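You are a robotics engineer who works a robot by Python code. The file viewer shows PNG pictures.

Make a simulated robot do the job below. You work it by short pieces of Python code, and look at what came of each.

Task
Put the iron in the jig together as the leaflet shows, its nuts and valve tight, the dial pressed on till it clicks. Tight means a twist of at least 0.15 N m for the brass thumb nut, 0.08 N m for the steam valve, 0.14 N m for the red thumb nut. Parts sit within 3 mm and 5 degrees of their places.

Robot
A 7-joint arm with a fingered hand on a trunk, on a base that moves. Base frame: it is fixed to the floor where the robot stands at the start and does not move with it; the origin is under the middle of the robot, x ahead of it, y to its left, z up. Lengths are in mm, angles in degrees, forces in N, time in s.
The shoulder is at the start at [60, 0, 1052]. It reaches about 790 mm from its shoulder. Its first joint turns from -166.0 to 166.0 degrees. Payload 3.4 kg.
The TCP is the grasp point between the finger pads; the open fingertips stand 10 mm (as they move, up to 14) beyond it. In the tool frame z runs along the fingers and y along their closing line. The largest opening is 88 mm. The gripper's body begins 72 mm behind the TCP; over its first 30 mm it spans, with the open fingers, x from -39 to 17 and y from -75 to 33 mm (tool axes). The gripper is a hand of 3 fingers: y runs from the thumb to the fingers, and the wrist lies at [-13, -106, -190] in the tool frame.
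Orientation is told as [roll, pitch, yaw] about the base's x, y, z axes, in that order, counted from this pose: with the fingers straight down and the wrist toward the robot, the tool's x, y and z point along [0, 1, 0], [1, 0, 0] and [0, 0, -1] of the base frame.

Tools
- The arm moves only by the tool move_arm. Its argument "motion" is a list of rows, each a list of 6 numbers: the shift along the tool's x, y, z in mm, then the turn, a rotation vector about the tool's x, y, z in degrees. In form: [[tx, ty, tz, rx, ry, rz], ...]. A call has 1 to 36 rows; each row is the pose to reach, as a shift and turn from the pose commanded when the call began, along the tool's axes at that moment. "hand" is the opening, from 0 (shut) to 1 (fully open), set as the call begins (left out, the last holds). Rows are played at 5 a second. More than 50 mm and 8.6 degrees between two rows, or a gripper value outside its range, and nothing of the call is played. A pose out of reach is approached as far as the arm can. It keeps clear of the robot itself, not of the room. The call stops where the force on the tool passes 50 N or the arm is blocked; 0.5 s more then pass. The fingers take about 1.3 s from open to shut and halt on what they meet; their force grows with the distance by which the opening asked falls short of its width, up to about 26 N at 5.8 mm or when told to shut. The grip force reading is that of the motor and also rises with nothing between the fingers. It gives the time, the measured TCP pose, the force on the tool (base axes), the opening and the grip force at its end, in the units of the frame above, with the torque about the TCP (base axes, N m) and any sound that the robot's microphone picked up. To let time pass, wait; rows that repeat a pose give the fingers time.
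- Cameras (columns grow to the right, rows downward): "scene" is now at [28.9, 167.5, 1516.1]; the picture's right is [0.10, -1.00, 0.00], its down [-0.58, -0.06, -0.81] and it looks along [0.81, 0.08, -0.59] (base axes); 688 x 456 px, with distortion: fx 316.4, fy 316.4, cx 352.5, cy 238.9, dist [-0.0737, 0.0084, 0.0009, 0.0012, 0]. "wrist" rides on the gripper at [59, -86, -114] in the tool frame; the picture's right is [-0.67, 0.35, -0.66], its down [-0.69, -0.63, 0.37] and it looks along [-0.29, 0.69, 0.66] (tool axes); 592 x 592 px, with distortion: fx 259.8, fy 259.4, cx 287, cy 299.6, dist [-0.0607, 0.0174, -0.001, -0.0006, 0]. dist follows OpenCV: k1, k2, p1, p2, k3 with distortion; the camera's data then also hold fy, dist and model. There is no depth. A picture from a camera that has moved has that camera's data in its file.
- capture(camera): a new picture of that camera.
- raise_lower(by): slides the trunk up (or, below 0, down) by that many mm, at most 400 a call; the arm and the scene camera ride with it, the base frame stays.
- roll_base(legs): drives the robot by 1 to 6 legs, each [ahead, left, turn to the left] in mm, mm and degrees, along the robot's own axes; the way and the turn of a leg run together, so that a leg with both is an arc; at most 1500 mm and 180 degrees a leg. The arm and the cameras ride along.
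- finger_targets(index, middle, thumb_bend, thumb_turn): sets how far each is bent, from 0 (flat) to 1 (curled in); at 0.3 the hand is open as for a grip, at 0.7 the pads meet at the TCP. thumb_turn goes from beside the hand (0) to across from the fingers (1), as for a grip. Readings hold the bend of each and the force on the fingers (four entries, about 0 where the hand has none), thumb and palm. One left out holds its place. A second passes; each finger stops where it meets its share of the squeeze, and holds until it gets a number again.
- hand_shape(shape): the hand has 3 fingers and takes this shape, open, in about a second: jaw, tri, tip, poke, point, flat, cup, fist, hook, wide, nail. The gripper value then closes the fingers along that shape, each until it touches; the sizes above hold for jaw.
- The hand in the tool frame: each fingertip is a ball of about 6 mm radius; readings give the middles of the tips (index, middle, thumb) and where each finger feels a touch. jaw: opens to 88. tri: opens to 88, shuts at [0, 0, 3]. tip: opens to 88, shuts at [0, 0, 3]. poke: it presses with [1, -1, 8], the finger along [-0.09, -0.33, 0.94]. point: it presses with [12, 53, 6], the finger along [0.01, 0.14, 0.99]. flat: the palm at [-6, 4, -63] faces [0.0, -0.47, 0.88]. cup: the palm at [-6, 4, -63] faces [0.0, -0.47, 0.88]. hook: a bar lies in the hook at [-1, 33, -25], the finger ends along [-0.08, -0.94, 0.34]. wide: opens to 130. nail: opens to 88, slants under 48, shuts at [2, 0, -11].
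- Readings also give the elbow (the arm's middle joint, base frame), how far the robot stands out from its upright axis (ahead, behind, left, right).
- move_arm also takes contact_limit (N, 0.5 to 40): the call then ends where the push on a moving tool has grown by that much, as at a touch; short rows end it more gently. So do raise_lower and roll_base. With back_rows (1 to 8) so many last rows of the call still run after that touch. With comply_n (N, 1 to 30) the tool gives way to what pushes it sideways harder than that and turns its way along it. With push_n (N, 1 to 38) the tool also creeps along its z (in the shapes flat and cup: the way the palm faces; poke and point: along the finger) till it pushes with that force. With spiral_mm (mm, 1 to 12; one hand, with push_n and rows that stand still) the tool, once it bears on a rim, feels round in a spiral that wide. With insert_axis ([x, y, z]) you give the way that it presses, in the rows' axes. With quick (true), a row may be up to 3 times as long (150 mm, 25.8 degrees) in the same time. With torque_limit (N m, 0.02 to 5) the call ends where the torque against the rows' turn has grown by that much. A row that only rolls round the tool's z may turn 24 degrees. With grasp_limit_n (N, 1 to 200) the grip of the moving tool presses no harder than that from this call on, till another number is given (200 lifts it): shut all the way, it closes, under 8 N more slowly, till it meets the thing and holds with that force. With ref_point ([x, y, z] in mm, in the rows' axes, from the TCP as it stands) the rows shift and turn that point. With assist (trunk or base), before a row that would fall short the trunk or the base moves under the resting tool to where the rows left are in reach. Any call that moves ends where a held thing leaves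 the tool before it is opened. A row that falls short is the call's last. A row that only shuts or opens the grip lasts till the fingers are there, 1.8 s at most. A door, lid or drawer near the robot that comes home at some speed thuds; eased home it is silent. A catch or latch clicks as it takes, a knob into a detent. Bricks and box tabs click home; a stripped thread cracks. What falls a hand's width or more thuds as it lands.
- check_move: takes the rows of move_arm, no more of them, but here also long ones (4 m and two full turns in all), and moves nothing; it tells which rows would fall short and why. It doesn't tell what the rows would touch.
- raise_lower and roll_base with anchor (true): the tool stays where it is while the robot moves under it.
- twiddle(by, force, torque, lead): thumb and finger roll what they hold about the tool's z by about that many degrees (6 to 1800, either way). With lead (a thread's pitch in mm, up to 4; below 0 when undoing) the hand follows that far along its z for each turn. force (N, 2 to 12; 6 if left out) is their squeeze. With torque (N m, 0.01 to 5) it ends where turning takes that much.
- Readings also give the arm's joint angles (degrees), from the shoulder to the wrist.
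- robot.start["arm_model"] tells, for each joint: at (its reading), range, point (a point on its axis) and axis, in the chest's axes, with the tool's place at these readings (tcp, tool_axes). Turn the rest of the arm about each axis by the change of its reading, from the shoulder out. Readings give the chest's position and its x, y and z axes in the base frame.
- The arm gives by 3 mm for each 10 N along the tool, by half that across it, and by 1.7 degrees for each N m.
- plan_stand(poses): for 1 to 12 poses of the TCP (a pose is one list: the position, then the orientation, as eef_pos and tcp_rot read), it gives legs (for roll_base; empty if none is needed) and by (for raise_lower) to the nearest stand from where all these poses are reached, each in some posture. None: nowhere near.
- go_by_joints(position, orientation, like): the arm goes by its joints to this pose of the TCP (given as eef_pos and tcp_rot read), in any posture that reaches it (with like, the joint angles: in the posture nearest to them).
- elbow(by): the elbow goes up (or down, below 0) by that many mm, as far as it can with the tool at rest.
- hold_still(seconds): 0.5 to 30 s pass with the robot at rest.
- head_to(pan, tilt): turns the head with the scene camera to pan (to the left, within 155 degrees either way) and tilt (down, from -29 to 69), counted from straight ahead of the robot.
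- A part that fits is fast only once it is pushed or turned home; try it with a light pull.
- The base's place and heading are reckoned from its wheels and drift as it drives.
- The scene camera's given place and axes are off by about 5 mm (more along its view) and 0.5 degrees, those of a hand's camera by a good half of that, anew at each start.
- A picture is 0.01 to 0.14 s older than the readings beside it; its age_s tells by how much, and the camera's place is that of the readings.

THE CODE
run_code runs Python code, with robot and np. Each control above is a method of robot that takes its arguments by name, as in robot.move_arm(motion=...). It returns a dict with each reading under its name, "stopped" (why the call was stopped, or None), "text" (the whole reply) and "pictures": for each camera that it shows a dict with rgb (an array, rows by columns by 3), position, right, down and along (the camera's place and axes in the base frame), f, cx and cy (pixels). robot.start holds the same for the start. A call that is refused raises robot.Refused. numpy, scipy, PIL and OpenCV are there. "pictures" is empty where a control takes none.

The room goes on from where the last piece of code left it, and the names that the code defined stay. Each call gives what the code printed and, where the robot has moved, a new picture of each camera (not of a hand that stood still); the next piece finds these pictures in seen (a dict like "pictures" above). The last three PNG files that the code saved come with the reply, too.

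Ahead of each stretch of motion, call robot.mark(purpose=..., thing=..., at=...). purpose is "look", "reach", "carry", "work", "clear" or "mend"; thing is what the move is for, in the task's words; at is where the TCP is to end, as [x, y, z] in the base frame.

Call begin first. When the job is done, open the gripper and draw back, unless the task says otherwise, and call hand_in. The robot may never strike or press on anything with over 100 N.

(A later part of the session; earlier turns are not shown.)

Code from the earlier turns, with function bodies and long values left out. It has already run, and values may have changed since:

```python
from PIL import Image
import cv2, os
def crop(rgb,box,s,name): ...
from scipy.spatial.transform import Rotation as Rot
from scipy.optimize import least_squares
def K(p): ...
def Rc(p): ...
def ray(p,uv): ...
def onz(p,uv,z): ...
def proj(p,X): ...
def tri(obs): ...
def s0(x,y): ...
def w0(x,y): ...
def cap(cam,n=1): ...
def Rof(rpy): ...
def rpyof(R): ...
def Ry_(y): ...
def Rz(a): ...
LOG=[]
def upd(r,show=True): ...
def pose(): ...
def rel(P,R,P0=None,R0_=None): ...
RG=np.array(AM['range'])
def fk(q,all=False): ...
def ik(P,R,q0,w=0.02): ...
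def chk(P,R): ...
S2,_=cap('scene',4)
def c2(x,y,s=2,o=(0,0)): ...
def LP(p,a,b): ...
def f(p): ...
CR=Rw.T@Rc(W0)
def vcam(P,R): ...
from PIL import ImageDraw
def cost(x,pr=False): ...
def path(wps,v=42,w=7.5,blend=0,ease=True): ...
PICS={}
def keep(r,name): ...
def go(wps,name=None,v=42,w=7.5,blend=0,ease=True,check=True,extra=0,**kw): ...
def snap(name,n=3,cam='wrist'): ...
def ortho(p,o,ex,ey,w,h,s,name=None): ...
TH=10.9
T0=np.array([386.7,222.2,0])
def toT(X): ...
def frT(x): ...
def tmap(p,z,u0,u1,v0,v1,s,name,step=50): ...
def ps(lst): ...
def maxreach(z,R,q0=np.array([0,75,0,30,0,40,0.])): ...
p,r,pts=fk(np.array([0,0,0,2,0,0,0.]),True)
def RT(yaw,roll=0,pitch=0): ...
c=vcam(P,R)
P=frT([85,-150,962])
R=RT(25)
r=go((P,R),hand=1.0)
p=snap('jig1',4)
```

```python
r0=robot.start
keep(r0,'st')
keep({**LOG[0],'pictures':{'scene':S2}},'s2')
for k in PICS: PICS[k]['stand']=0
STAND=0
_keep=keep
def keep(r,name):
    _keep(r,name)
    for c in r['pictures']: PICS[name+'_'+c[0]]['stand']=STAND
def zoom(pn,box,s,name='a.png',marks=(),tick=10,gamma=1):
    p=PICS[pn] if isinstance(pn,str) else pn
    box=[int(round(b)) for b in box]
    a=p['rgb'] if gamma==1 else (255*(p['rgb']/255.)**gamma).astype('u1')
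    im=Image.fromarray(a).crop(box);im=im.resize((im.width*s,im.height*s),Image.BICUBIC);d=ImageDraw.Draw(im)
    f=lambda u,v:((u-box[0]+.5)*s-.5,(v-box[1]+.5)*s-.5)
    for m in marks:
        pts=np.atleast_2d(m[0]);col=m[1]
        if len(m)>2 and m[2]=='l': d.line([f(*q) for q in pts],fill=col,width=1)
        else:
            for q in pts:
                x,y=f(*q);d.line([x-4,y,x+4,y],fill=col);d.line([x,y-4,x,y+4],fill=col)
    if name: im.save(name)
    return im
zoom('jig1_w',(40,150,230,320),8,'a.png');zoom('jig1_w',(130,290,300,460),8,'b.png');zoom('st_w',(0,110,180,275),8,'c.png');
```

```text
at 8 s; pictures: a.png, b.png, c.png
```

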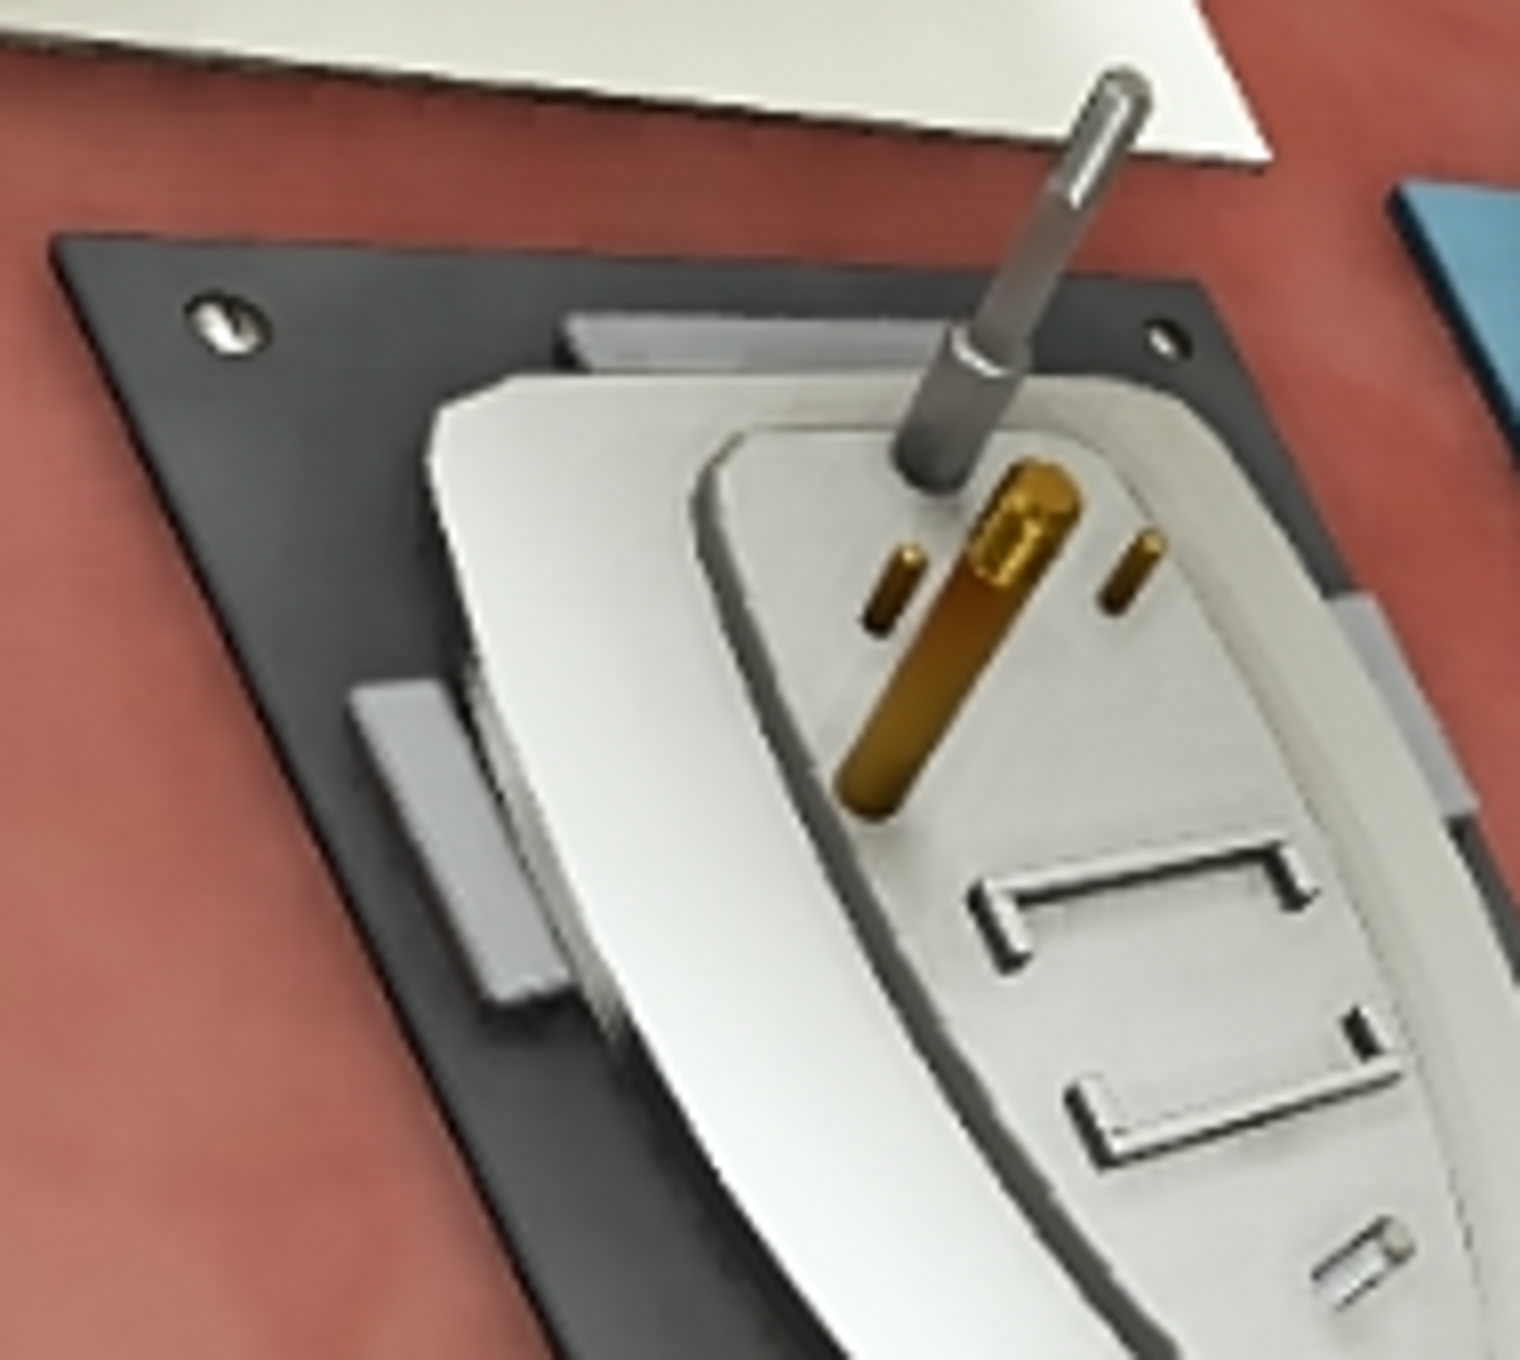

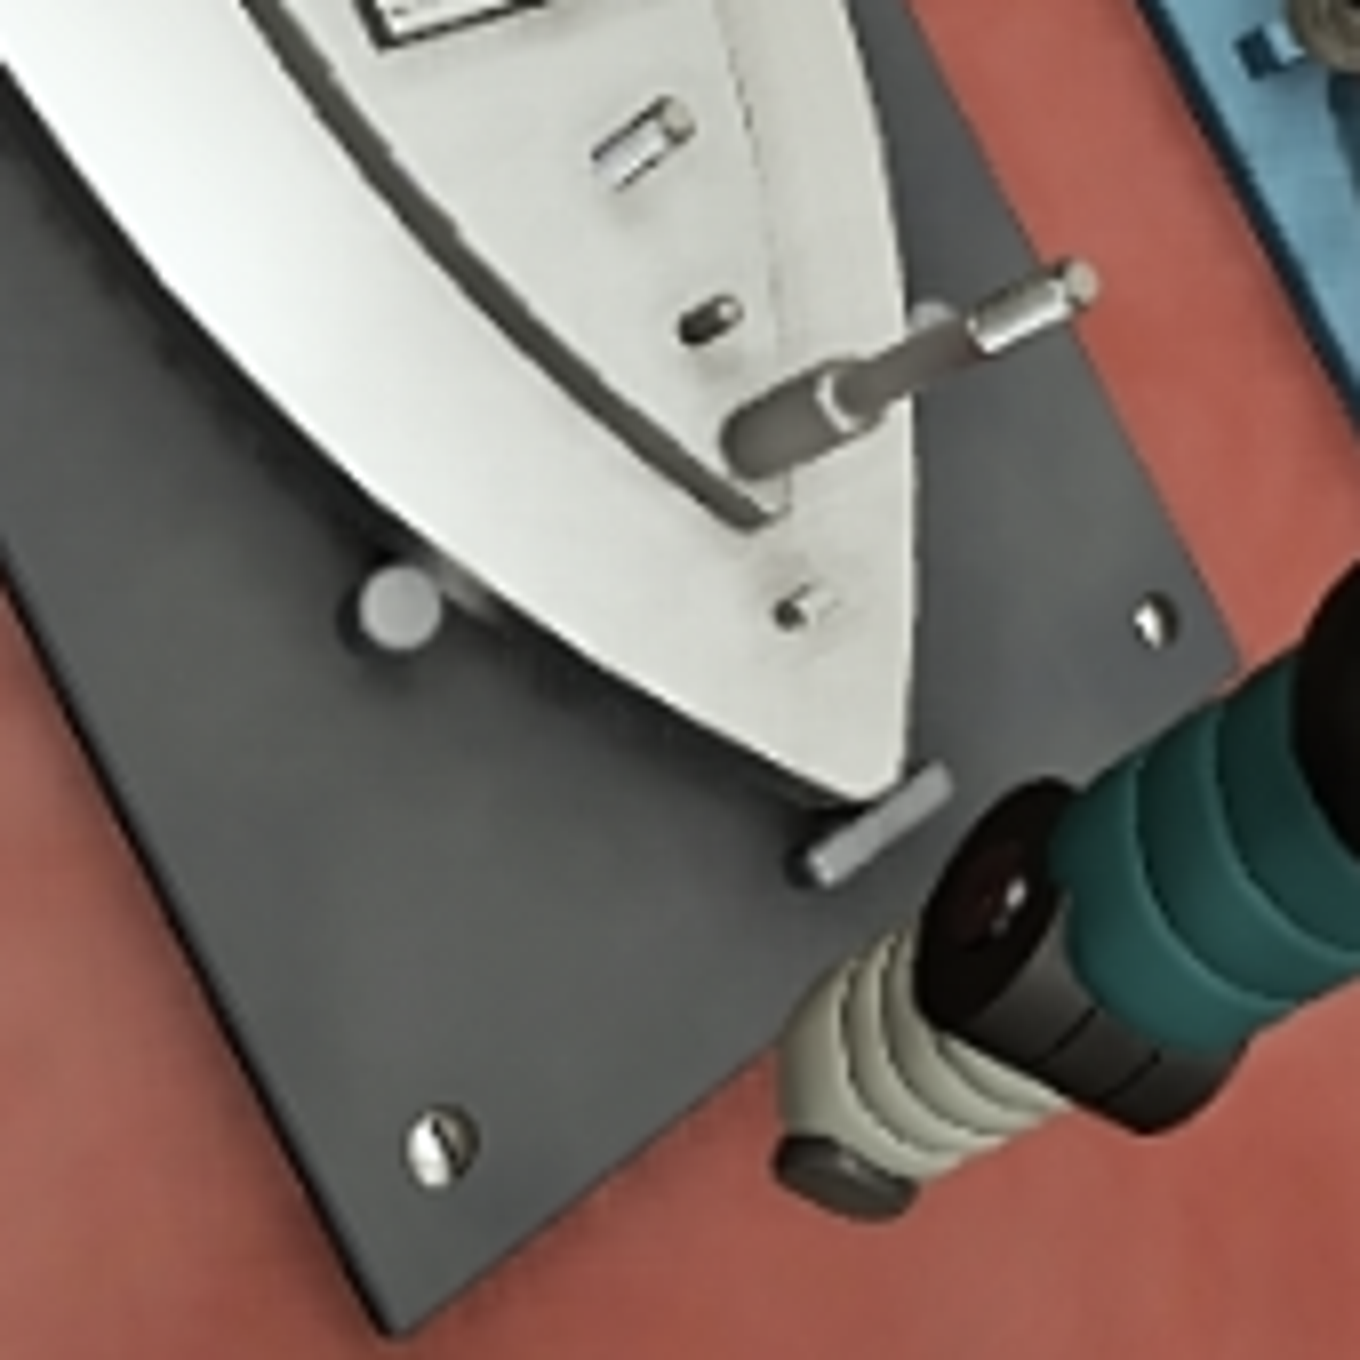

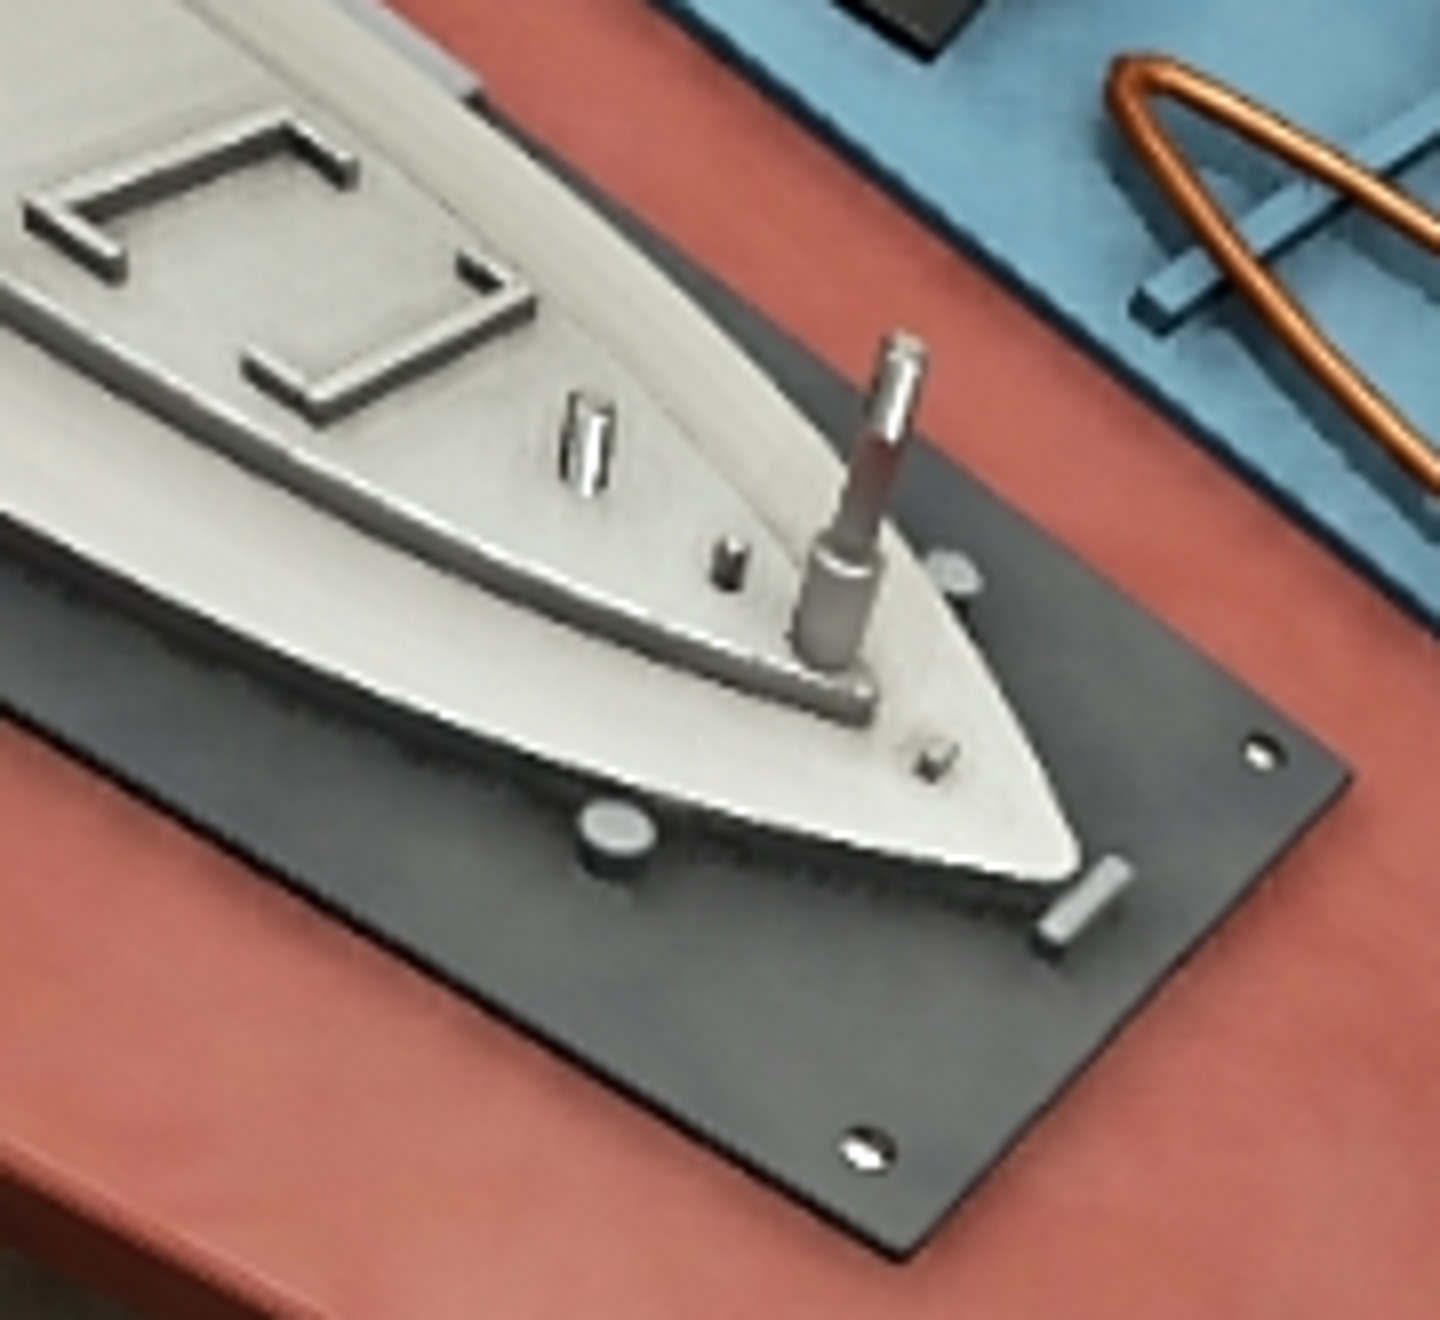

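```python
OBS={}   # (pic,landmark)->(u,v,sigma)
def addobs(pn,box,s,d,sig=.5):
    for k,v in d.items():
        if v is None: OBS.pop((pn,k),None);continue
        OBS[(pn,k)]=(box[0]+(v[0]+.5)/s-.5,box[1]+(v[1]+.5)/s-.5,v[2] if len(v)>2 else sig)
addobs('jig1_w',(40,150),8,{'scA:scr':(229,324),'scB:scr':(1168,340),'pA:plate':(58,236),'pB:plate':(1199,283),'rs:stud':(1122,92),'rs:sh':(990,347),'rs:boss':(932,455),'pipe:pipe':(1043,493),'pipe:boss':(870,787),'pin1:pin':(910,557),'pin1:boss':(879,621),'pin2:pin':(1153,543),'pin2:boss':(1115,602),'mA:mat':(1400,180),'k1:k':(980,877),'k3:k':(1403,1066),'k4:k':(1113,1150)})
addobs('jig1_w',(130,290),8,{'ls:ls':(675,120),'ls:boss':(607,167),'lp:lp':(725,310),'lp:boss':(694,328),'fs:stud':(1076,283),'fs:sh':(858,395),'fs:boss':(752,443),'np:np':(820,603),'np:sole':(790,612),'post1:post':(400,607),'scC:scr':(1155,619),'scD:scr':(441,1146),'pC:plate':(1238,664),'pD:plate':(398,1326)})
addobs('st_w',(0,110),8,{'ls:ls':(592,403),'ls:boss':(584,484),'lp:lp':(732,545),'lp:boss':(728,578),'fs:stud':(904,345),'fs:sh':(845,553),'fs:boss':(828,645),'np:np':(943,745),'np:sole':(929,768),'post1:post':(617,827),'post2:post':(953,573),'scC:scr':(1265,749),'scD:scr':(867,1149),'pC:plate':(1353,772),'pD:plate':(903,1247),'k1:k':(24,203),'k2:k':(289,105),'k3:k':(536,290),'k4:k':(316,405)})
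addobs('st_w',(0,0),4,{'mD:mat':(888,880),'mC:mat':(1076,605),'mB:mat':(558,82)},.7)
addobs('leaf_w',(195,395),6,{'scA:scr':(161,510),'scC:scr':(1053,645),'pA:plate':(72,538),'pC:plate':(1086,625),'rs:stud':(718,237),'rs:sh':(563,293),'rs:boss':(490,321),'pin2:pin':(623,309),'pin2:boss':(585,321),'pin1:pin':(576,446),'pin1:boss':(538,458),'pipe:pipe':(806,527),'pipe:boss':(593,578),'ls:ls':(908,660),'lp:lp':(950,728),'fs:stud':(1230,742),'fs:sh':(1052,767),'fs:boss':(970,774),'np:np':(1012,832),'post1:post':(888,1001),'mD:mat':(1267,615)},.6)
addobs('st_s',(290,220),5,{'scA:scr':(133,746),'scB:scr':(131,536),'scC:scr':(586,499),'scD:scr':(643,700),'pA:plate':(108,768),'pD:plate':(677,720),'pC:plate':(607,483),'pB:plate':(109,517),'mA:mat':(70,442),'mD:mat':(722,400),'mC:mat':(590,64),'mB:mat':(83,90),'fs:stud':(527,488),'rs:stud':(196,512),'post1:post':(525,664)},.6)
SOL={}  # name->array
RTH=Rz(TH)
def rv(x): return Rot.from_rotvec(np.radians(x)).as_matrix()
def stand_tf(k,S=None):
    """odometry frame -> table frame at stand k: X_T = A@X+b"""
    S=SOL if S is None else S;c=S.get(('stand',k),np.zeros(3));piv=STP.get(k,np.zeros(3))
    A=RTH.T@Rz(c[2]);b=RTH.T@(piv-Rz(c[2])@piv-T0)+np.r_[c[:2],0];return A,b
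STP={0:np.zeros(3)}
def campose(pn,S=None):
    S=SOL if S is None else S;p=PICS[pn];z6=np.zeros(6)
    m=S.get(('mount',pn[-1]),z6);n=S.get(('noise',pn),z6)
    if '_R' not in p: p['_R']=Rc(p)
    R=p['_R'];pos=p['position']+R@m[:3];R=R@rv(m[3:])
    piv=p['P'] if pn[-1]=='w' else p['position'];N=rv(n[3:]);pos=piv+N@(pos-piv)+n[:3];R=N@R
    A,b=stand_tf(p['stand'],S);return A@pos+b,A@R
def C(pn,S=None):
    pos,R=campose(pn,S);p=dict(PICS[pn]);p.update(position=pos,right=R[:,0],down=R[:,1],along=R[:,2]);return p
def fproj(p,pos,R,X):
    Xc=(X-pos)@R;x=Xc[:,0]/Xc[:,2];y=Xc[:,1]/Xc[:,2];r2=x*x+y*y;k1,k2,p1,p2,_=p['dist'];f=1+k1*r2+k2*r2*r2
    return np.stack([(x*f+2*p1*x*y+p2*(r2+2*x*x))*p['f']+p['cx'],(y*f+p1*(r2+2*y*y)+2*p2*x*y)*p['fy']+p['cy']],1)
def LM(l,S=None):
    S=SOL if S is None else S;a,b=l.split(':');return np.r_[S[('xy',a)],S[('z',b)]]
ZP={}  # priors on heights name->(z,sigma)
def BA(free=None,show=1.2):
    pics=sorted({k[0] for k in OBS});keys={}
    for (pn,l),o in OBS.items():
        a,b=l.split(':')
        if ('z',b) not in SOL:
            ob=[(C(q),OBS[(q,l)][:2]) for q in pics if (q,l) in OBS]
            SOL[('z',b)]=np.array([ZP[b][0] if b in ZP else (tri(ob)[0][2] if len(ob)>1 else 835.)])
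        if ('xy',a) not in SOL: SOL[('xy',a)]=onz(C(pn),o[:2],SOL[('z',b)][0])[:2]
        keys[('xy',a)]=None;keys[('z',b)]=None
    for pn in pics:
        keys[('noise',pn)]=np.array([.3]*3+[.08]*3) if pn[-1]=='w' else np.array([.7]*3+[.12]*3)
        keys[('mount',pn[-1])]=np.array([3,3,3,.3,.3,.3]) if pn[-1]=='w' else np.array([5,5,8,.5,.5,.5])
        if PICS[pn]['stand']>0: keys[('stand',PICS[pn]['stand'])]=np.array([30,30,3.])
    for k,s in keys.items():
        if k not in SOL: SOL[k]=np.zeros(len(s))
    ks=[k for k in keys if free is None or free(k)];idx=np.r_[0,np.cumsum([len(SOL[k]) for k in ks])]
    by={pn:[(l,o) for (q,l),o in OBS.items() if q==pn] for pn in pics}
    dep={pn:{('noise',pn),('mount',pn[-1]),('stand',PICS[pn]['stand'])}|{('xy',l.split(':')[0]) for l,_ in by[pn]}|{('z',l.split(':')[1]) for l,_ in by[pn]} for pn in pics}
    pics=[pn for pn in pics if dep[pn]&set(ks)]
    def rp(pn):
        pos,R=campose(pn);o=np.array([o for _,o in by[pn]]);return ((fproj(PICS[pn],pos,R,np.array([LM(l) for l,_ in by[pn]]))-o[:,:2])/o[:,2:]).ravel()
    for it in range(6):
        H=np.zeros((idx[-1],)*2);g=np.zeros(idx[-1])
        for pn in pics:
            r=rp(pn);w=1/np.sqrt(1+(r/2)**2);cols=[];J=[]
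            for i,k in enumerate(ks):
                if k in dep[pn]:
                    for j in range(len(SOL[k])):
                        SOL[k][j]+=1e-3;J.append((rp(pn)-r)/1e-3);SOL[k][j]-=1e-3;cols.append(idx[i]+j)
            J=np.array(J).T;H[np.ix_(cols,cols)]+=J.T@(J*w[:,None]);g[cols]+=J.T@(r*w)
        for i,k in enumerate(ks):
            sl=np.arange(idx[i],idx[i+1])
            if keys[k] is not None: H[sl,sl]+=1/keys[k]**2;g[sl]+=SOL[k]/keys[k]**2
            elif k[0]=='z' and k[1] in ZP: H[sl,sl]+=1/ZP[k[1]][1]**2;g[sl]+=(SOL[k]-ZP[k[1]][0])/ZP[k[1]][1]**2
            else: H[sl,sl]+=1e-4
        dx=-np.linalg.solve(H,g)
        for i,k in enumerate(ks): SOL[k]+=dx[idx[i]:idx[i+1]]
        if np.abs(dx).max()<.01: break
    sd=np.sqrt(np.diag(np.linalg.inv(H)));SD_={k:sd[idx[i]:idx[i+1]] for i,k in enumerate(ks)}
    for pn in pics:
        r=rp(pn).reshape(-1,2)*np.array([o[2] for _,o in by[pn]])[:,None]
        bad=[(l,e.round(1).tolist()) for (l,_),e in zip(by[pn],r) if np.abs(e).max()>show]
        if bad: print(pn,'rms %.2f'%np.sqrt((r**2).mean()),bad)
    return SD_
def showsol(sd,kinds=('mount','xy','z','stand')):
    for kd in kinds: print(kd,'; '.join('%s %s±%.1f'%(k[1],np.round(SOL[k],2 if kd in('mount','stand') else 1).tolist(),sd[k].max()) for k in sd if k[0]==kd))
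sd=BA();showsol(sd);print(sd[('mount','w')])
```

```text
mount w [-1.08, -0.75, -3.39, -0.26, 0.04, -0.08]±2.0; s [-0.2, 1.75, 3.43, -0.22, -0.02, -0.19]±3.4
xy scA [62.4, 60.9]±1.3; scB [186.2, 61.4]±1.6; pA [50.2, 72.6]±1.3; pB [198.5, 73.6]±1.7; rs [124.4, 25.0]±1.2; pipe [98.2, -19.0]±1.2; pin1 [108.6, 2.9]±1.3; pin2 [140.8, 3.0]±1.3; mA [249.2, 95.6]±2.2; k1 [105.2, -33.3]±1.6; k3 [148.7, -69.7]±1.9; k4 [105.3, -70.1]±1.6; ls [124.5, -94.5]±1.3; lp [124.9, -117.2]±1.3; fs [125.1, -133.3]±1.3; np [125.2, -154.5]±1.3; post1 [82.7, -131.4]±1.3; scC [187.3, -185.8]±1.5; scD [63.2, -186.5]±1.3; pC [199.3, -199.7]±1.5; pD [51.7, -200.0]±1.3; post2 [168.1, -131.1]±1.8; k2 [149.5, -33.1]±2.1; mD [251.1, -280.8]±2.0; mC [591.5, -280.2]±4.8; mB [588.7, 96.3]±4.6
z scr [828.6]±3.0; plate [827.6]±3.0; stud [917.4]±2.9; sh [873.9]±3.0; boss [850.6]±3.0; pipe [909.0]±2.9; pin [863.6]±3.0; mat [831.3]±3.4; k [851.7]±3.6; ls [866.6]±3.0; lp [858.3]±3.1; np [847.0]±3.1; sole [840.3]±3.2; post [836.6]±3.1
stand 
[1.85 1.66 1.99 0.14 0.14 0.09]
at 8 s; pictures: none, as the robot has not moved
```

```python
def toolcam(pn):
    """camera in the tool frame (calibrated)"""
    p=dict(PICS[pn] if isinstance(pn,str) else pn);m=SOL[('mount','w')];R=CRm@rv(m[3:]);p.update(position=CTm+CRm@m[:3],right=R[:,0],down=R[:,1],along=R[:,2]);return p
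ws=[k for k in PICS if k[-1]=='w']
for k in ws: p=PICS[k];print(k,p['R'].T@(p['position']-p['P']),Rot.from_matrix(CR.T@p['R'].T@Rc(p)).as_rotvec(degrees=True))
CTm=np.mean([PICS[k]['R'].T@(PICS[k]['position']-PICS[k]['P']) for k in ws],0);CRm=Rot.from_matrix([PICS[k]['R'].T@Rc(PICS[k]) for k in ws]).mean().as_matrix()
def ball(c,X,r):
    X=np.array(X,float);d=X-c['position'];d/=np.linalg.norm(d);a=np.cross(d,[0,0,1]);a/=np.linalg.norm(a);b=np.cross(d,a);t=np.linspace(0,2*np.pi,40)
    return proj(c,X+r*(np.cos(t)[:,None]*a+np.sin(t)[:,None]*b))
def hcat(ims,name):
    W=sum(i.width for i in ims)+6*(len(ims)-1);H=max(i.height for i in ims);o=Image.new('RGB',(W,H));x=0
    for i in ims: o.paste(i,(x,0));x+=i.width+6
    o.save(name);return o
ims=[]
for pn in ('st_w','leaf_w'):
    c=toolcam(pn);mk=[(ball(c,t,6),(255,0,0),'l') for t in PICS[pn]['tips']]
    a=proj(c,PICS[pn]['tips']);print(a,PICS[pn]['tips'])
    m=(a[0]+a[1])/2
    ims.append([zoom(pn,(m[0]-25,m[1]-28,m[0]+35,m[1]+28),10,None,mk),zoom(pn,(a[2][0]-22,a[2][1]-32,a[2][0]+38,a[2][1]+24),10,None,mk)])
hcat(ims[0],'a.png');hcat(ims[1],'b.png');
```

```text
leaf_w [  58.38  -84.89 -112.76] [ 0.14 -0.13  0.02]
jig1_w [  58.64  -84.65 -115.3 ] [ 0.06 -0.04 -0.06]
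st_w [  58.4  -86.2 -114.3] [0. 0. 0.]
[[297.26 292.03]
 [309.06 305.66]
 [236.41 426.47]] [[5.4, 48.7, 1.6], [-9.1, 49.4, 3.0], [0.7, -50.2, 1.4]]
[[286.77 311.42]
 [300.48 325.95]
 [257.2  387.77]] [[4.9, 28.7, 3.0], [-9.1, 27.5, 2.3], [-0.3, -27.9, 2.0]]
at 8 s; pictures: a.png, b.png
```

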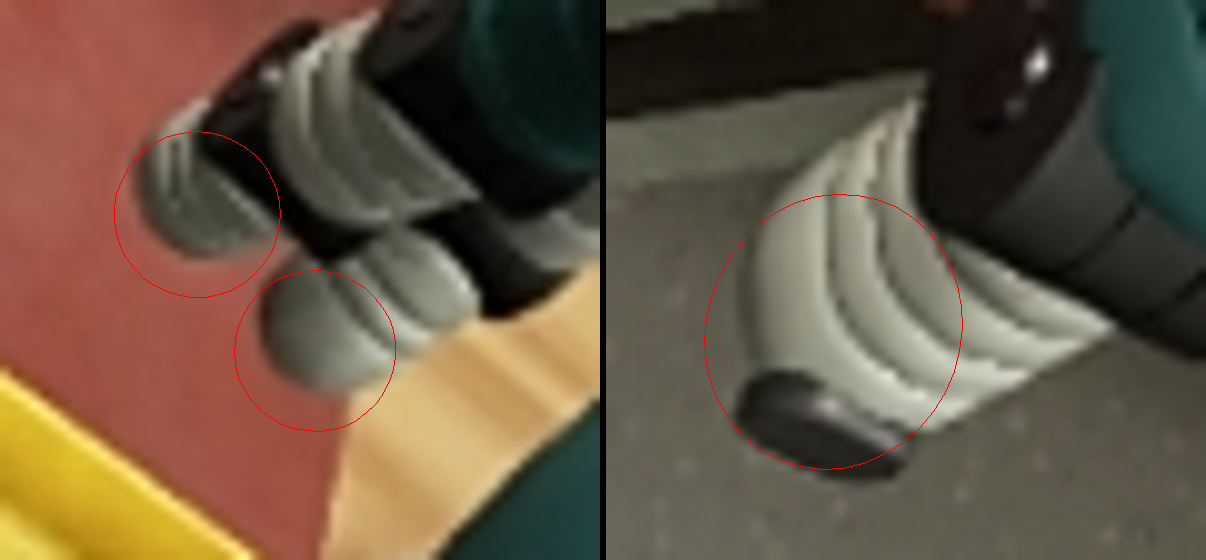

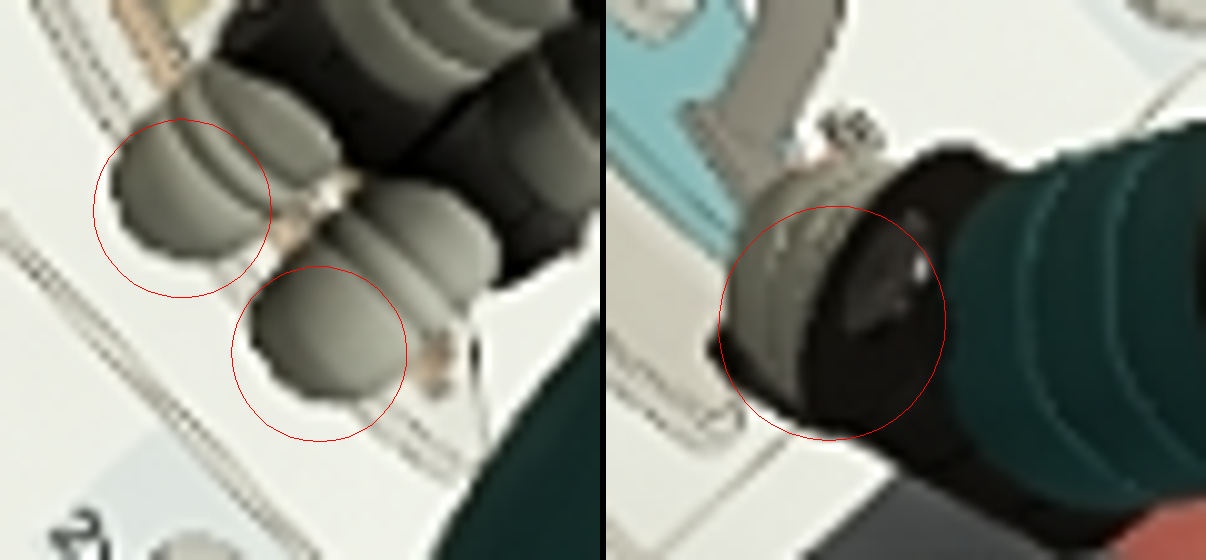

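```python
import json
fs=sorted(f for f in os.listdir('pics') if f.endswith('wrist.json'))
for f in fs:
    j=json.load(open('pics/'+f));print(f,{k:v for k,v in j.items() if k in('position','along','age_s')})
print(j.keys())
print(robot.capture(camera='wrist')['text'])
```

```text
000_wrist.json {'position': [300.7, -53.8, 1176.3], 'along': [0.6946, -0.2855, -0.6603], 'age_s': 0.029}
001_wrist.json {'position': [300.7, -53.8, 1176.3], 'along': [0.6946, -0.2855, -0.6603], 'age_s': 0.029}
019_wrist.json {'position': [300.7, -53.8, 1176.3], 'along': [0.6946, -0.2855, -0.6603], 'age_s': 0.029}
025_wrist.json {'position': [300.9, -54.2, 1176.1], 'along': [0.695, -0.2858, -0.6597], 'age_s': 0.029}
030_wrist.json {'position': [300.9, -54.2, 1176.1], 'along': [0.695, -0.2858, -0.6597], 'age_s': 0.029}
033_wrist.json {'position': [286.3, 385.5, 1127.5], 'along': [0.8559, 0.0828, -0.5105], 'age_s': 0.048}
034_wrist.json {'position': [286.3, 385.5, 1127.5], 'along': [0.8559, 0.0828, -0.5105], 'age_s': 0.048}
035_wrist.json {'position': [286.3, 385.5, 1127.5], 'along': [0.8559, 0.0828, -0.5105], 'age_s': 0.048}
036_wrist.json {'position': [286.3, 385.5, 1127.5], 'along': [0.8559, 0.0828, -0.5105], 'age_s': 0.048}
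037_wrist.json {'position': [286.3, 385.5, 1127.5], 'along': [0.8559, 0.0828, -0.5105], 'age_s': 0.048}
038_wrist.json {'position': [286.3, 385.5, 1127.5], 'along': [0.8559, 0.0828, -0.5105], 'age_s': 0.048}
049_wrist.json {'position': [286.3, 385.5, 1127.5], 'along': [0.8559, 0.0828, -0.5105], 'age_s': 0.048}
052_wrist.json {'position': [397.9, 89.6, 1077.2], 'along': [0.7274, 0.1829, -0.6614], 'age_s': 0.038}
053_wrist.json {'position': [397.9, 89.6, 1077.2], 'along': [0.7274, 0.1829, -0.6614], 'age_s': 0.038}
054_wrist.json {'position': [397.9, 89.6, 1077.2], 'along': [0.7274, 0.1829, -0.6614], 'age_s': 0.038}
055_wrist.json {'position': [397.9, 89.6, 1077.2], 'along': [0.7274, 0.1829, -0.6614], 'age_s': 0.038}
056_wrist.json {'position': [397.9, 89.6, 1077.2], 'along': [0.7274, 0.1829, -0.6614], 'age_s': 0.038}
dict_keys(['position', 'right', 'down', 'along', 'f', 'cx', 'cy', 'fy', 'dist', 'model', 'age_s'])
taken
at 8 s; pictures: none, as the robot has not moved
```

```python
r=upd(robot.hold_still(seconds=0.5));print(r['fingertips'],r['joint angles'],r['chest position'],r['robot x, y, heading'])
p,_=cap('wrist');P,R=pose();print(p['position'],R.T@(p['position']-P))
print(LOG[-2]['fingertips'],LOG[-2]['joint angles'],LOG[-2]['chest position'])
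```

```text
t 8.5 pos [500.9, 93.2, 961.8] rot [0.2, 0.0, 36.2] F [-0.1, 0.7, 0.2] T [0.07, -0.03, -0.03] open 86.5 gf 0.0 stop None
    {'mean force': [-0.05, -0.18, -0.13]}
[[4.7, 48.5, 3.2], [-9.4, 49.7, 2.9], [0.0, -49.6, 0.8]] [127.8, -19.8, 124.7, 112.3, 63.6, 40.2, -78.5] [-0.8, 0.5, 1051.2] [-3.7, -1.9, -0.1]
[ 397.6   90.6 1076.3] [  59.31  -84.89 -114.29]
[[4.7, 48.5, 3.2], [-9.4, 49.7, 2.9], [0.0, -49.6, 0.8]] [128.0, -19.8, 124.7, 112.2, 63.5, 40.3, -78.6] [-0.8, 0.5, 1051.2]
at 9 s; pictures: scene, wrist
```

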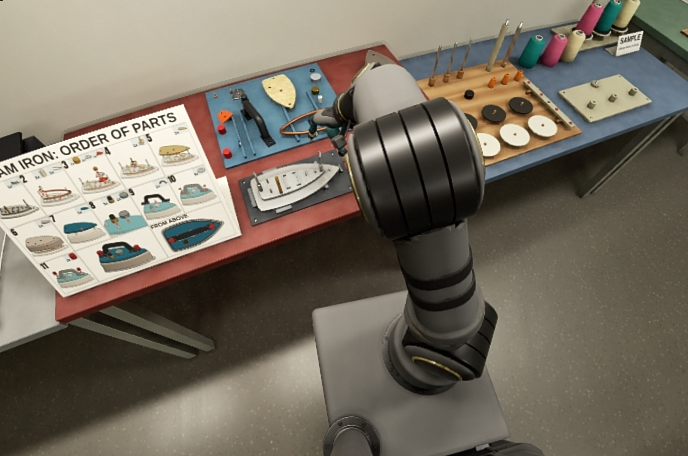

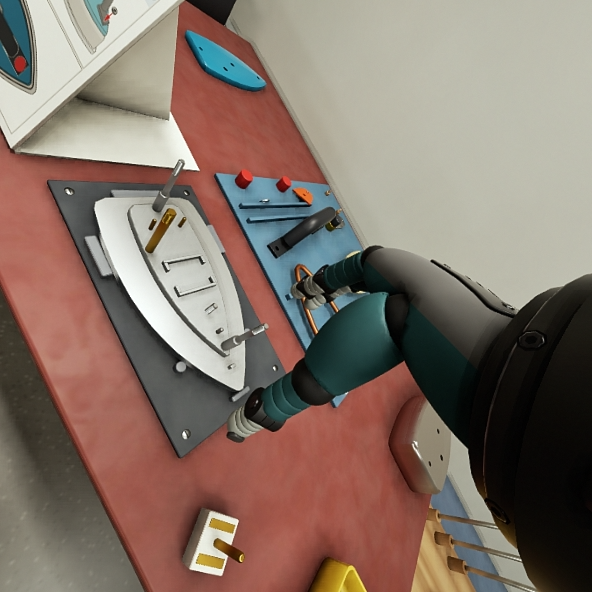

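```python
import inspect
CTm=np.array([58.8,-85.6,-114.2])
TIPOBS=[([4.9,28.7,3.0],(269+190.5/10-.5,291+179.5/10-.5)),([-9.1,27.5,2.3],(269+331.5/10-.5,291+320.5/10-.5)),
        ([5.4,48.7,1.6],(278+210.5/10-.5,271+183.5/10-.5)),([-9.1,49.4,3.0],(278+335.5/10-.5,271+318.5/10-.5))]
def tipres():
    c=toolcam('st_w');return ((fproj(c,c['position'],Rc(c),np.array([t for t,_ in TIPOBS]))-np.array([u for _,u in TIPOBS]))/1.5).ravel()
def campose(pn,S=None):
    S=SOL if S is None else S;p=PICS[pn];z6=np.zeros(6)
    m=S.get(('mount',pn[-1]),z6);n=S.get(('noise',pn),z6)
    if '_P' not in p:
        R=Rc(p);pos=np.array(p['position'],float)
        if pn[-1]=='w':
            R=Rot.from_matrix([R,p['R']@CRm]).mean().as_matrix();pos=(pos+p['P']+p['R']@CTm)/2
        p['_R']=R;p['_P']=pos
    R=p['_R'];pos=p['_P']+R@m[:3];R=R@rv(m[3:])
    piv=p['P'] if pn[-1]=='w' else p['position'];N=rv(n[3:]);pos=piv+N@(pos-piv)+n[:3];R=N@R
    A,b=stand_tf(p['stand'],S);return A@pos+b,A@R
def BA(free=None,show=1.2):
    pics=sorted({k[0] for k in OBS});keys={}
    for (pn,l),o in OBS.items():
        a,b=l.split(':')
        if ('z',b) not in SOL:
            ob=[(C(q),OBS[(q,l)][:2]) for q in pics if (q,l) in OBS]
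            SOL[('z',b)]=np.array([float(ZP[b][0] if b in ZP else (tri(ob)[0][2] if len(ob)>1 else 835.))])
        if ('xy',a) not in SOL: SOL[('xy',a)]=onz(C(pn),o[:2],SOL[('z',b)][0])[:2]
        keys[('xy',a)]=None;keys[('z',b)]=None
    for pn in pics:
        keys[('noise',pn)]=np.array([.5]*3+[.1]*3) if pn[-1]=='w' else np.array([.8]*3+[.12]*3)
        keys[('mount',pn[-1])]=np.array([3,3,3,.3,.3,.3]) if pn[-1]=='w' else np.array([5,5,8,.5,.5,.5])
        if PICS[pn]['stand']>0: keys[('stand',PICS[pn]['stand'])]=np.array([30,30,3.])
    for k,s in keys.items():
        if k not in SOL: SOL[k]=np.zeros(len(s))
    ks=[k for k in keys if free is None or free(k)];idx=np.r_[0,np.cumsum([len(SOL[k]) for k in ks])]
    by={pn:[] for pn in pics}
    for (q,l),o in OBS.items(): by[q].append((l,o))
    dep={pn:{('noise',pn),('mount',pn[-1]),('stand',PICS[pn]['stand'])}|{('xy',l.split(':')[0]) for l,_ in by[pn]}|{('z',l.split(':')[1]) for l,_ in by[pn]} for pn in pics}
    dep['tips']={('mount','w')}
    pics=[pn for pn in pics if dep[pn]&set(ks)]
    def rp(pn):
        if pn=='tips': return tipres()
        pos,R=campose(pn);o=np.array([o for _,o in by[pn]]);return ((fproj(PICS[pn],pos,R,np.array([LM(l) for l,_ in by[pn]]))-o[:,:2])/o[:,2:]).ravel()
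    for it in range(8):
        H=np.zeros((idx[-1],)*2);g=np.zeros(idx[-1])
        for pn in pics+(['tips'] if ('mount','w') in ks else []):
            r=rp(pn);w=1/np.sqrt(1+(r/2)**2);cols=[];J=[]
            for i,k in enumerate(ks):
                if k in dep[pn]:
                    for j in range(len(SOL[k])):
                        SOL[k][j]+=1e-3;J.append((rp(pn)-r)/1e-3);SOL[k][j]-=1e-3;cols.append(idx[i]+j)
            J=np.array(J).T;H[np.ix_(cols,cols)]+=J.T@(J*w[:,None]);g[cols]+=J.T@(r*w)
        for i,k in enumerate(ks):
            sl=np.arange(idx[i],idx[i+1])
            if keys[k] is not None: H[sl,sl]+=1/keys[k]**2;g[sl]+=SOL[k]/keys[k]**2
            elif k[0]=='z' and k[1] in ZP: H[sl,sl]+=1/ZP[k[1]][1]**2;g[sl]+=(SOL[k]-ZP[k[1]][0])/ZP[k[1]][1]**2
            else: H[sl,sl]+=1e-4
        dx=-np.linalg.solve(H,g)
        for i,k in enumerate(ks): SOL[k]+=dx[idx[i]:idx[i+1]]
        if np.abs(dx).max()<.02: break
    sd=np.sqrt(np.diag(np.linalg.inv(H)));SD_={k:sd[idx[i]:idx[i+1]] for i,k in enumerate(ks)}
    for pn in pics:
        r=rp(pn).reshape(-1,2)*np.array([o[2] for _,o in by[pn]])[:,None]
        bad=[(l,e.round(1).tolist()) for (l,_),e in zip(by[pn],r) if np.abs(e).max()>show]
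        if bad: print(pn,'rms %.2f'%np.sqrt((r**2).mean()),bad)
    return SD_
sd=BA();showsol(sd);print(sd[('mount','w')],tipres()*1.5)
def top(pn,z,u0,u1,v0,v1,s,name=None,step=20,marks=(),gamma=1):
    a=ortho(C(pn),[u1,v1,z],np.array([0,-1.,0]),np.array([-1.,0,0]),v1-v0,u1-u0,s)
    if gamma!=1: a=(255*(a/255.)**gamma).astype('u1')
    im=Image.fromarray(a);d=ImageDraw.Draw(im);f=lambda u,v:((v1-v)*s-.5,(u1-u)*s-.5)
    for u in np.arange(np.ceil(u0/step)*step,u1,step):
        d.text((2,(u1-u)*s-5),str(int(u)),fill=(255,255,0))
        for v in np.arange(np.ceil(v0/step)*step,v1,step):
            x,y=f(u,v);d.line([x-2,y,x+2,y],fill=(0,255,0));d.line([x,y-2,x,y+2],fill=(0,255,0))
    for v in np.arange(np.ceil(v0/step)*step,v1,step): d.text(((v1-v)*s-8,2),str(int(v)),fill=(255,255,0))
    for m in marks: d.line([f(*q[:2]) for q in m[0]],fill=m[1])
    if name: im.save(name)
    return im
zm=LM('mA:mat')[2]
hcat([top(k,zm+10,250,400,-280,-50,3,None) for k in ('st_w','leaf_w')],'a.png')
top('jig1_w',LM('rs:boss')[2],50,200,-200,75,5,'b.png');
```

```text
mount w [-1.37, 1.34, -0.99, -0.32, -0.01, -0.01]±1.7; s [0.77, 2.81, 5.93, -0.29, 0.05, -0.15]±3.4
xy scA [62.8, 59.1]±1.5; scB [186.5, 59.5]±1.9; pA [50.6, 71.0]±1.5; pB [198.8, 71.7]±2.0; rs [124.7, 23.1]±1.5; pipe [98.4, -20.9]±1.5; pin1 [108.8, 1.1]±1.5; pin2 [141.0, 1.1]±1.6; mA [249.3, 93.5]±2.5; k1 [105.0, -35.4]±1.8; k3 [148.1, -71.8]±2.1; k4 [105.0, -72.0]±1.8; ls [124.5, -96.2]±1.5; lp [124.9, -118.9]±1.5; fs [125.1, -135.0]±1.5; np [125.1, -156.1]±1.6; post1 [82.7, -133.0]±1.5; scC [187.1, -187.4]±1.7; scD [63.2, -188.0]±1.5; pC [199.1, -201.3]±1.8; pD [51.8, -201.4]±1.4; post2 [167.9, -132.8]±2.0; k2 [149.0, -35.2]±2.3; mD [250.7, -282.4]±2.2; mC [590.2, -282.1]±5.0; mB [588.3, 94.0]±4.8
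z scr [825.9]±1.6; plate [824.8]±1.6; stud [914.7]±1.4; sh [871.2]±1.5; boss [847.9]±1.5; pipe [906.3]±1.5; pin [860.9]±1.5; mat [828.7]±2.1; k [849.8]±2.3; ls [864.1]±1.6; lp [855.7]±1.6; np [844.5]±1.7; sole [837.8]±1.9; post [834.1]±1.7
stand 
[0.67 0.65 1.68 0.14 0.14 0.1 ] [ 0.34 -0.2   0.11  0.42 -0.14 -0.02 -0.73  0.33]
at 9 s; pictures: a.png, b.png
```

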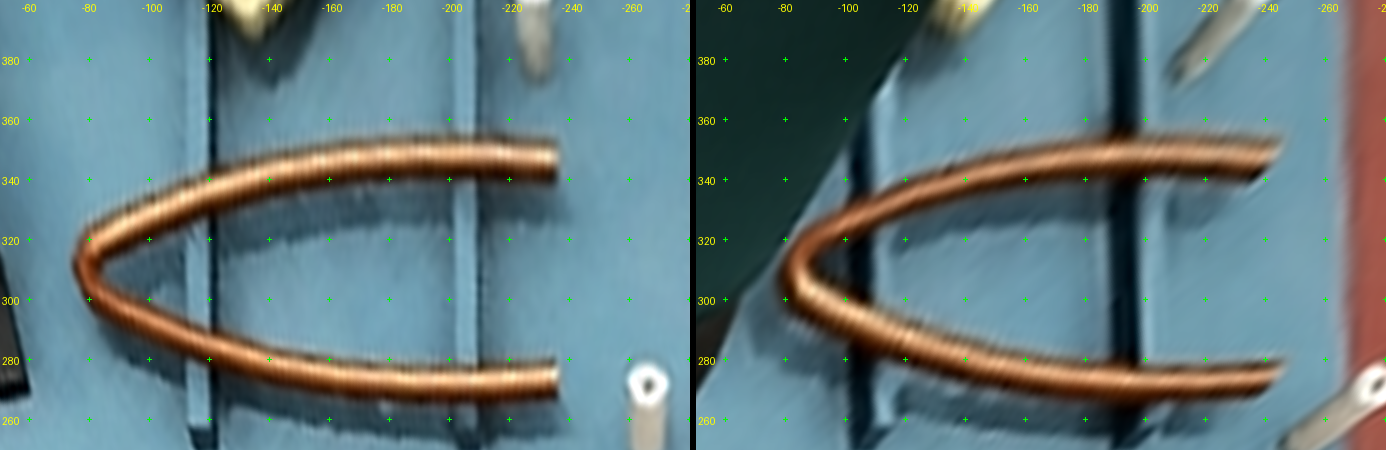

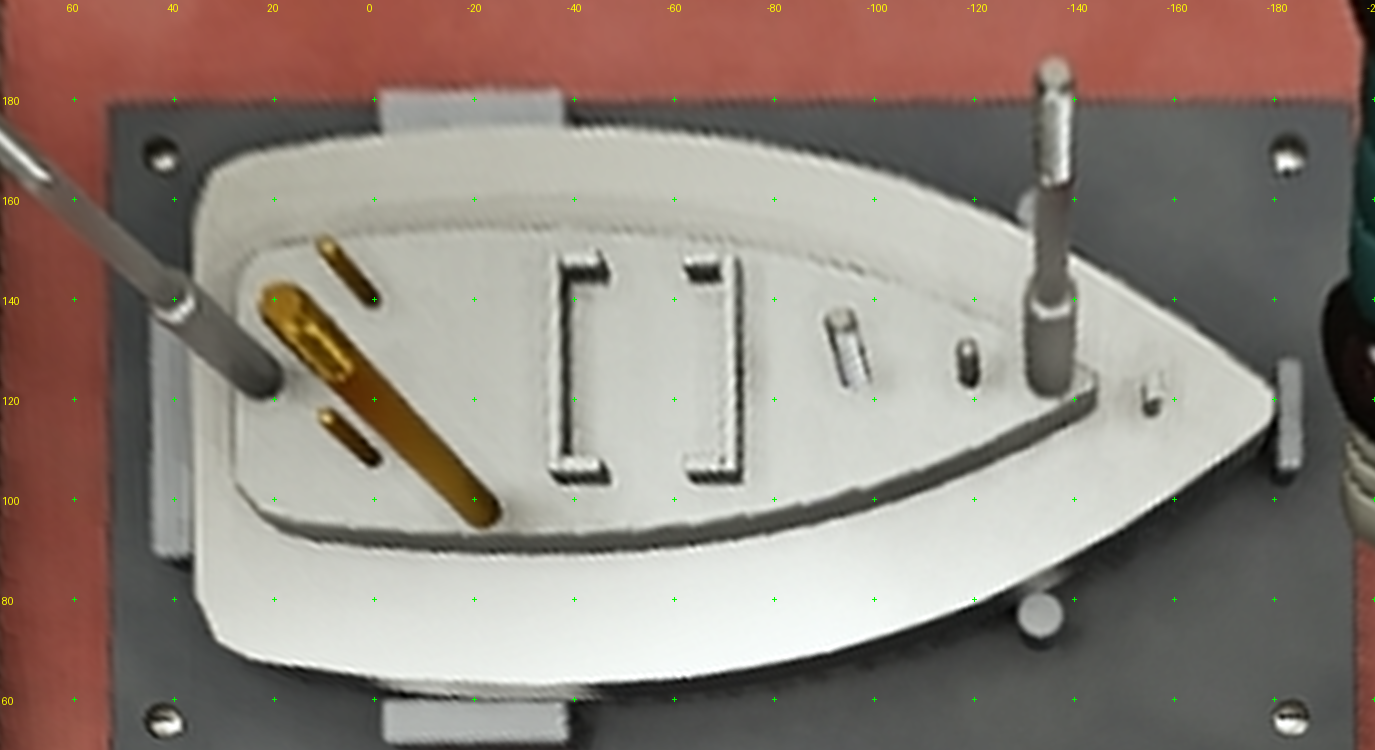

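```python
p=snap('s4',3,'scene')
zoom('s4_s',(300,270,520,456),6,'a.png')
def tochest(PT_,RT_,st):
    u,v,h,dz=st;Rh=Rz(h);return Rh.T@(np.array(PT_,float)-[u,v,1050.6+dz]),Rh.T@RT_
def RW(yaw,roll=0,pitch=0): return Rof([roll,pitch,yaw])   # orientation in table frame
def track(poses,st,q0,n=6):
    q=np.array(q0,float);out=[];prev=None
    for P,y in poses:
        P=np.array(P,float);y=np.array(y,float)
        seq=[(P,y)] if prev is None else [(prev[0]+(P-prev[0])*t,prev[1]+(y-prev[1])*t) for t in np.linspace(0,1,n+1)[1:]]
        em=0
        for a,b in seq:
            q,e=ik(*tochest(a,RW(*np.atleast_1d(b)),st),q);em=max(em,e)
        prev=(P,y);out.append((q.round(0).astype(int).tolist(),round(em,1)))
    return out
for st,sg in [((-215,-200,0,-100),1),((-240,-150,0,-100),1),((-215,60,0,-100),-1),((-215,-60,0,-100),1)]:
    print(st)
    for o in track([((310,-160,900),0),((310,-160,841),0),((310,-160,940),0),((220,-120,945),90*sg),((125,-70,940),180*sg),((125,-70,846),180*sg)],st,[0,30,0,100,0,30,0]): print('   ',o)
```

```text
(-215, -200, 0, -100)
    ([-4, 8, 0, 110, -6, 25, 9], np.float64(0.0))
    ([-6, 13, -2, 115, -9, 15, 12], np.float64(0.0))
    ([-5, 5, 0, 106, -5, 33, 8], np.float64(0.0))
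    ([7, 11, 3, 98, 37, 77, -104], np.float64(0.0))
    ([-5, 17, 19, 92, 9, 106, -156], np.float64(0.0))
    ([-5, 24, 18, 101, 7, 91, -158], np.float64(0.0))
(-240, -150, 0, -100)
    ([4, 13, 1, 104, 4, 27, -6], np.float64(0.0))
    ([5, 18, 2, 108, 5, 17, -8], np.float64(0.0))
    ([4, 10, 1, 99, 3, 34, -5], np.float64(0.0))
    ([21, 18, 13, 89, 33, 82, -106], np.float64(0.0))
    ([10, 20, 29, 89, 2, 109, -160], np.float64(0.0))
    ([10, 27, 27, 98, -1, 93, -161], np.float64(0.0))
(-215, 60, 0, -100)
    ([38, 22, 6, 91, 28, 38, -51], np.float64(0.0))
    ([40, 27, 9, 96, 33, 30, -58], np.float64(0.0))
    ([37, 20, 5, 87, 25, 44, -46], np.float64(0.0))
    ([8, 7, -4, 103, -39, 68, 93], np.float64(0.0))
    ([7, 14, -11, 94, -9, 107, 161], np.float64(0.0))
    ([8, 21, -11, 103, -7, 91, 163], np.float64(0.0))
(-215, -60, 0, -100)
    ([18, 11, 1, 106, 21, 29, -33], np.float64(0.0))
    ([22, 17, 5, 111, 28, 19, -41], np.float64(0.0))
    ([18, 8, 1, 102, 18, 36, -29], np.float64(0.0))
    ([30, 18, 9, 88, 31, 89, -116], np.float64(0.0))
    ([38, 14, 43, 99, -5, 108, -172], np.float64(0.0))
    ([35, 23, 41, 108, -9, 92, -168], np.float64(0.0))
at 9 s; pictures: a.png
```

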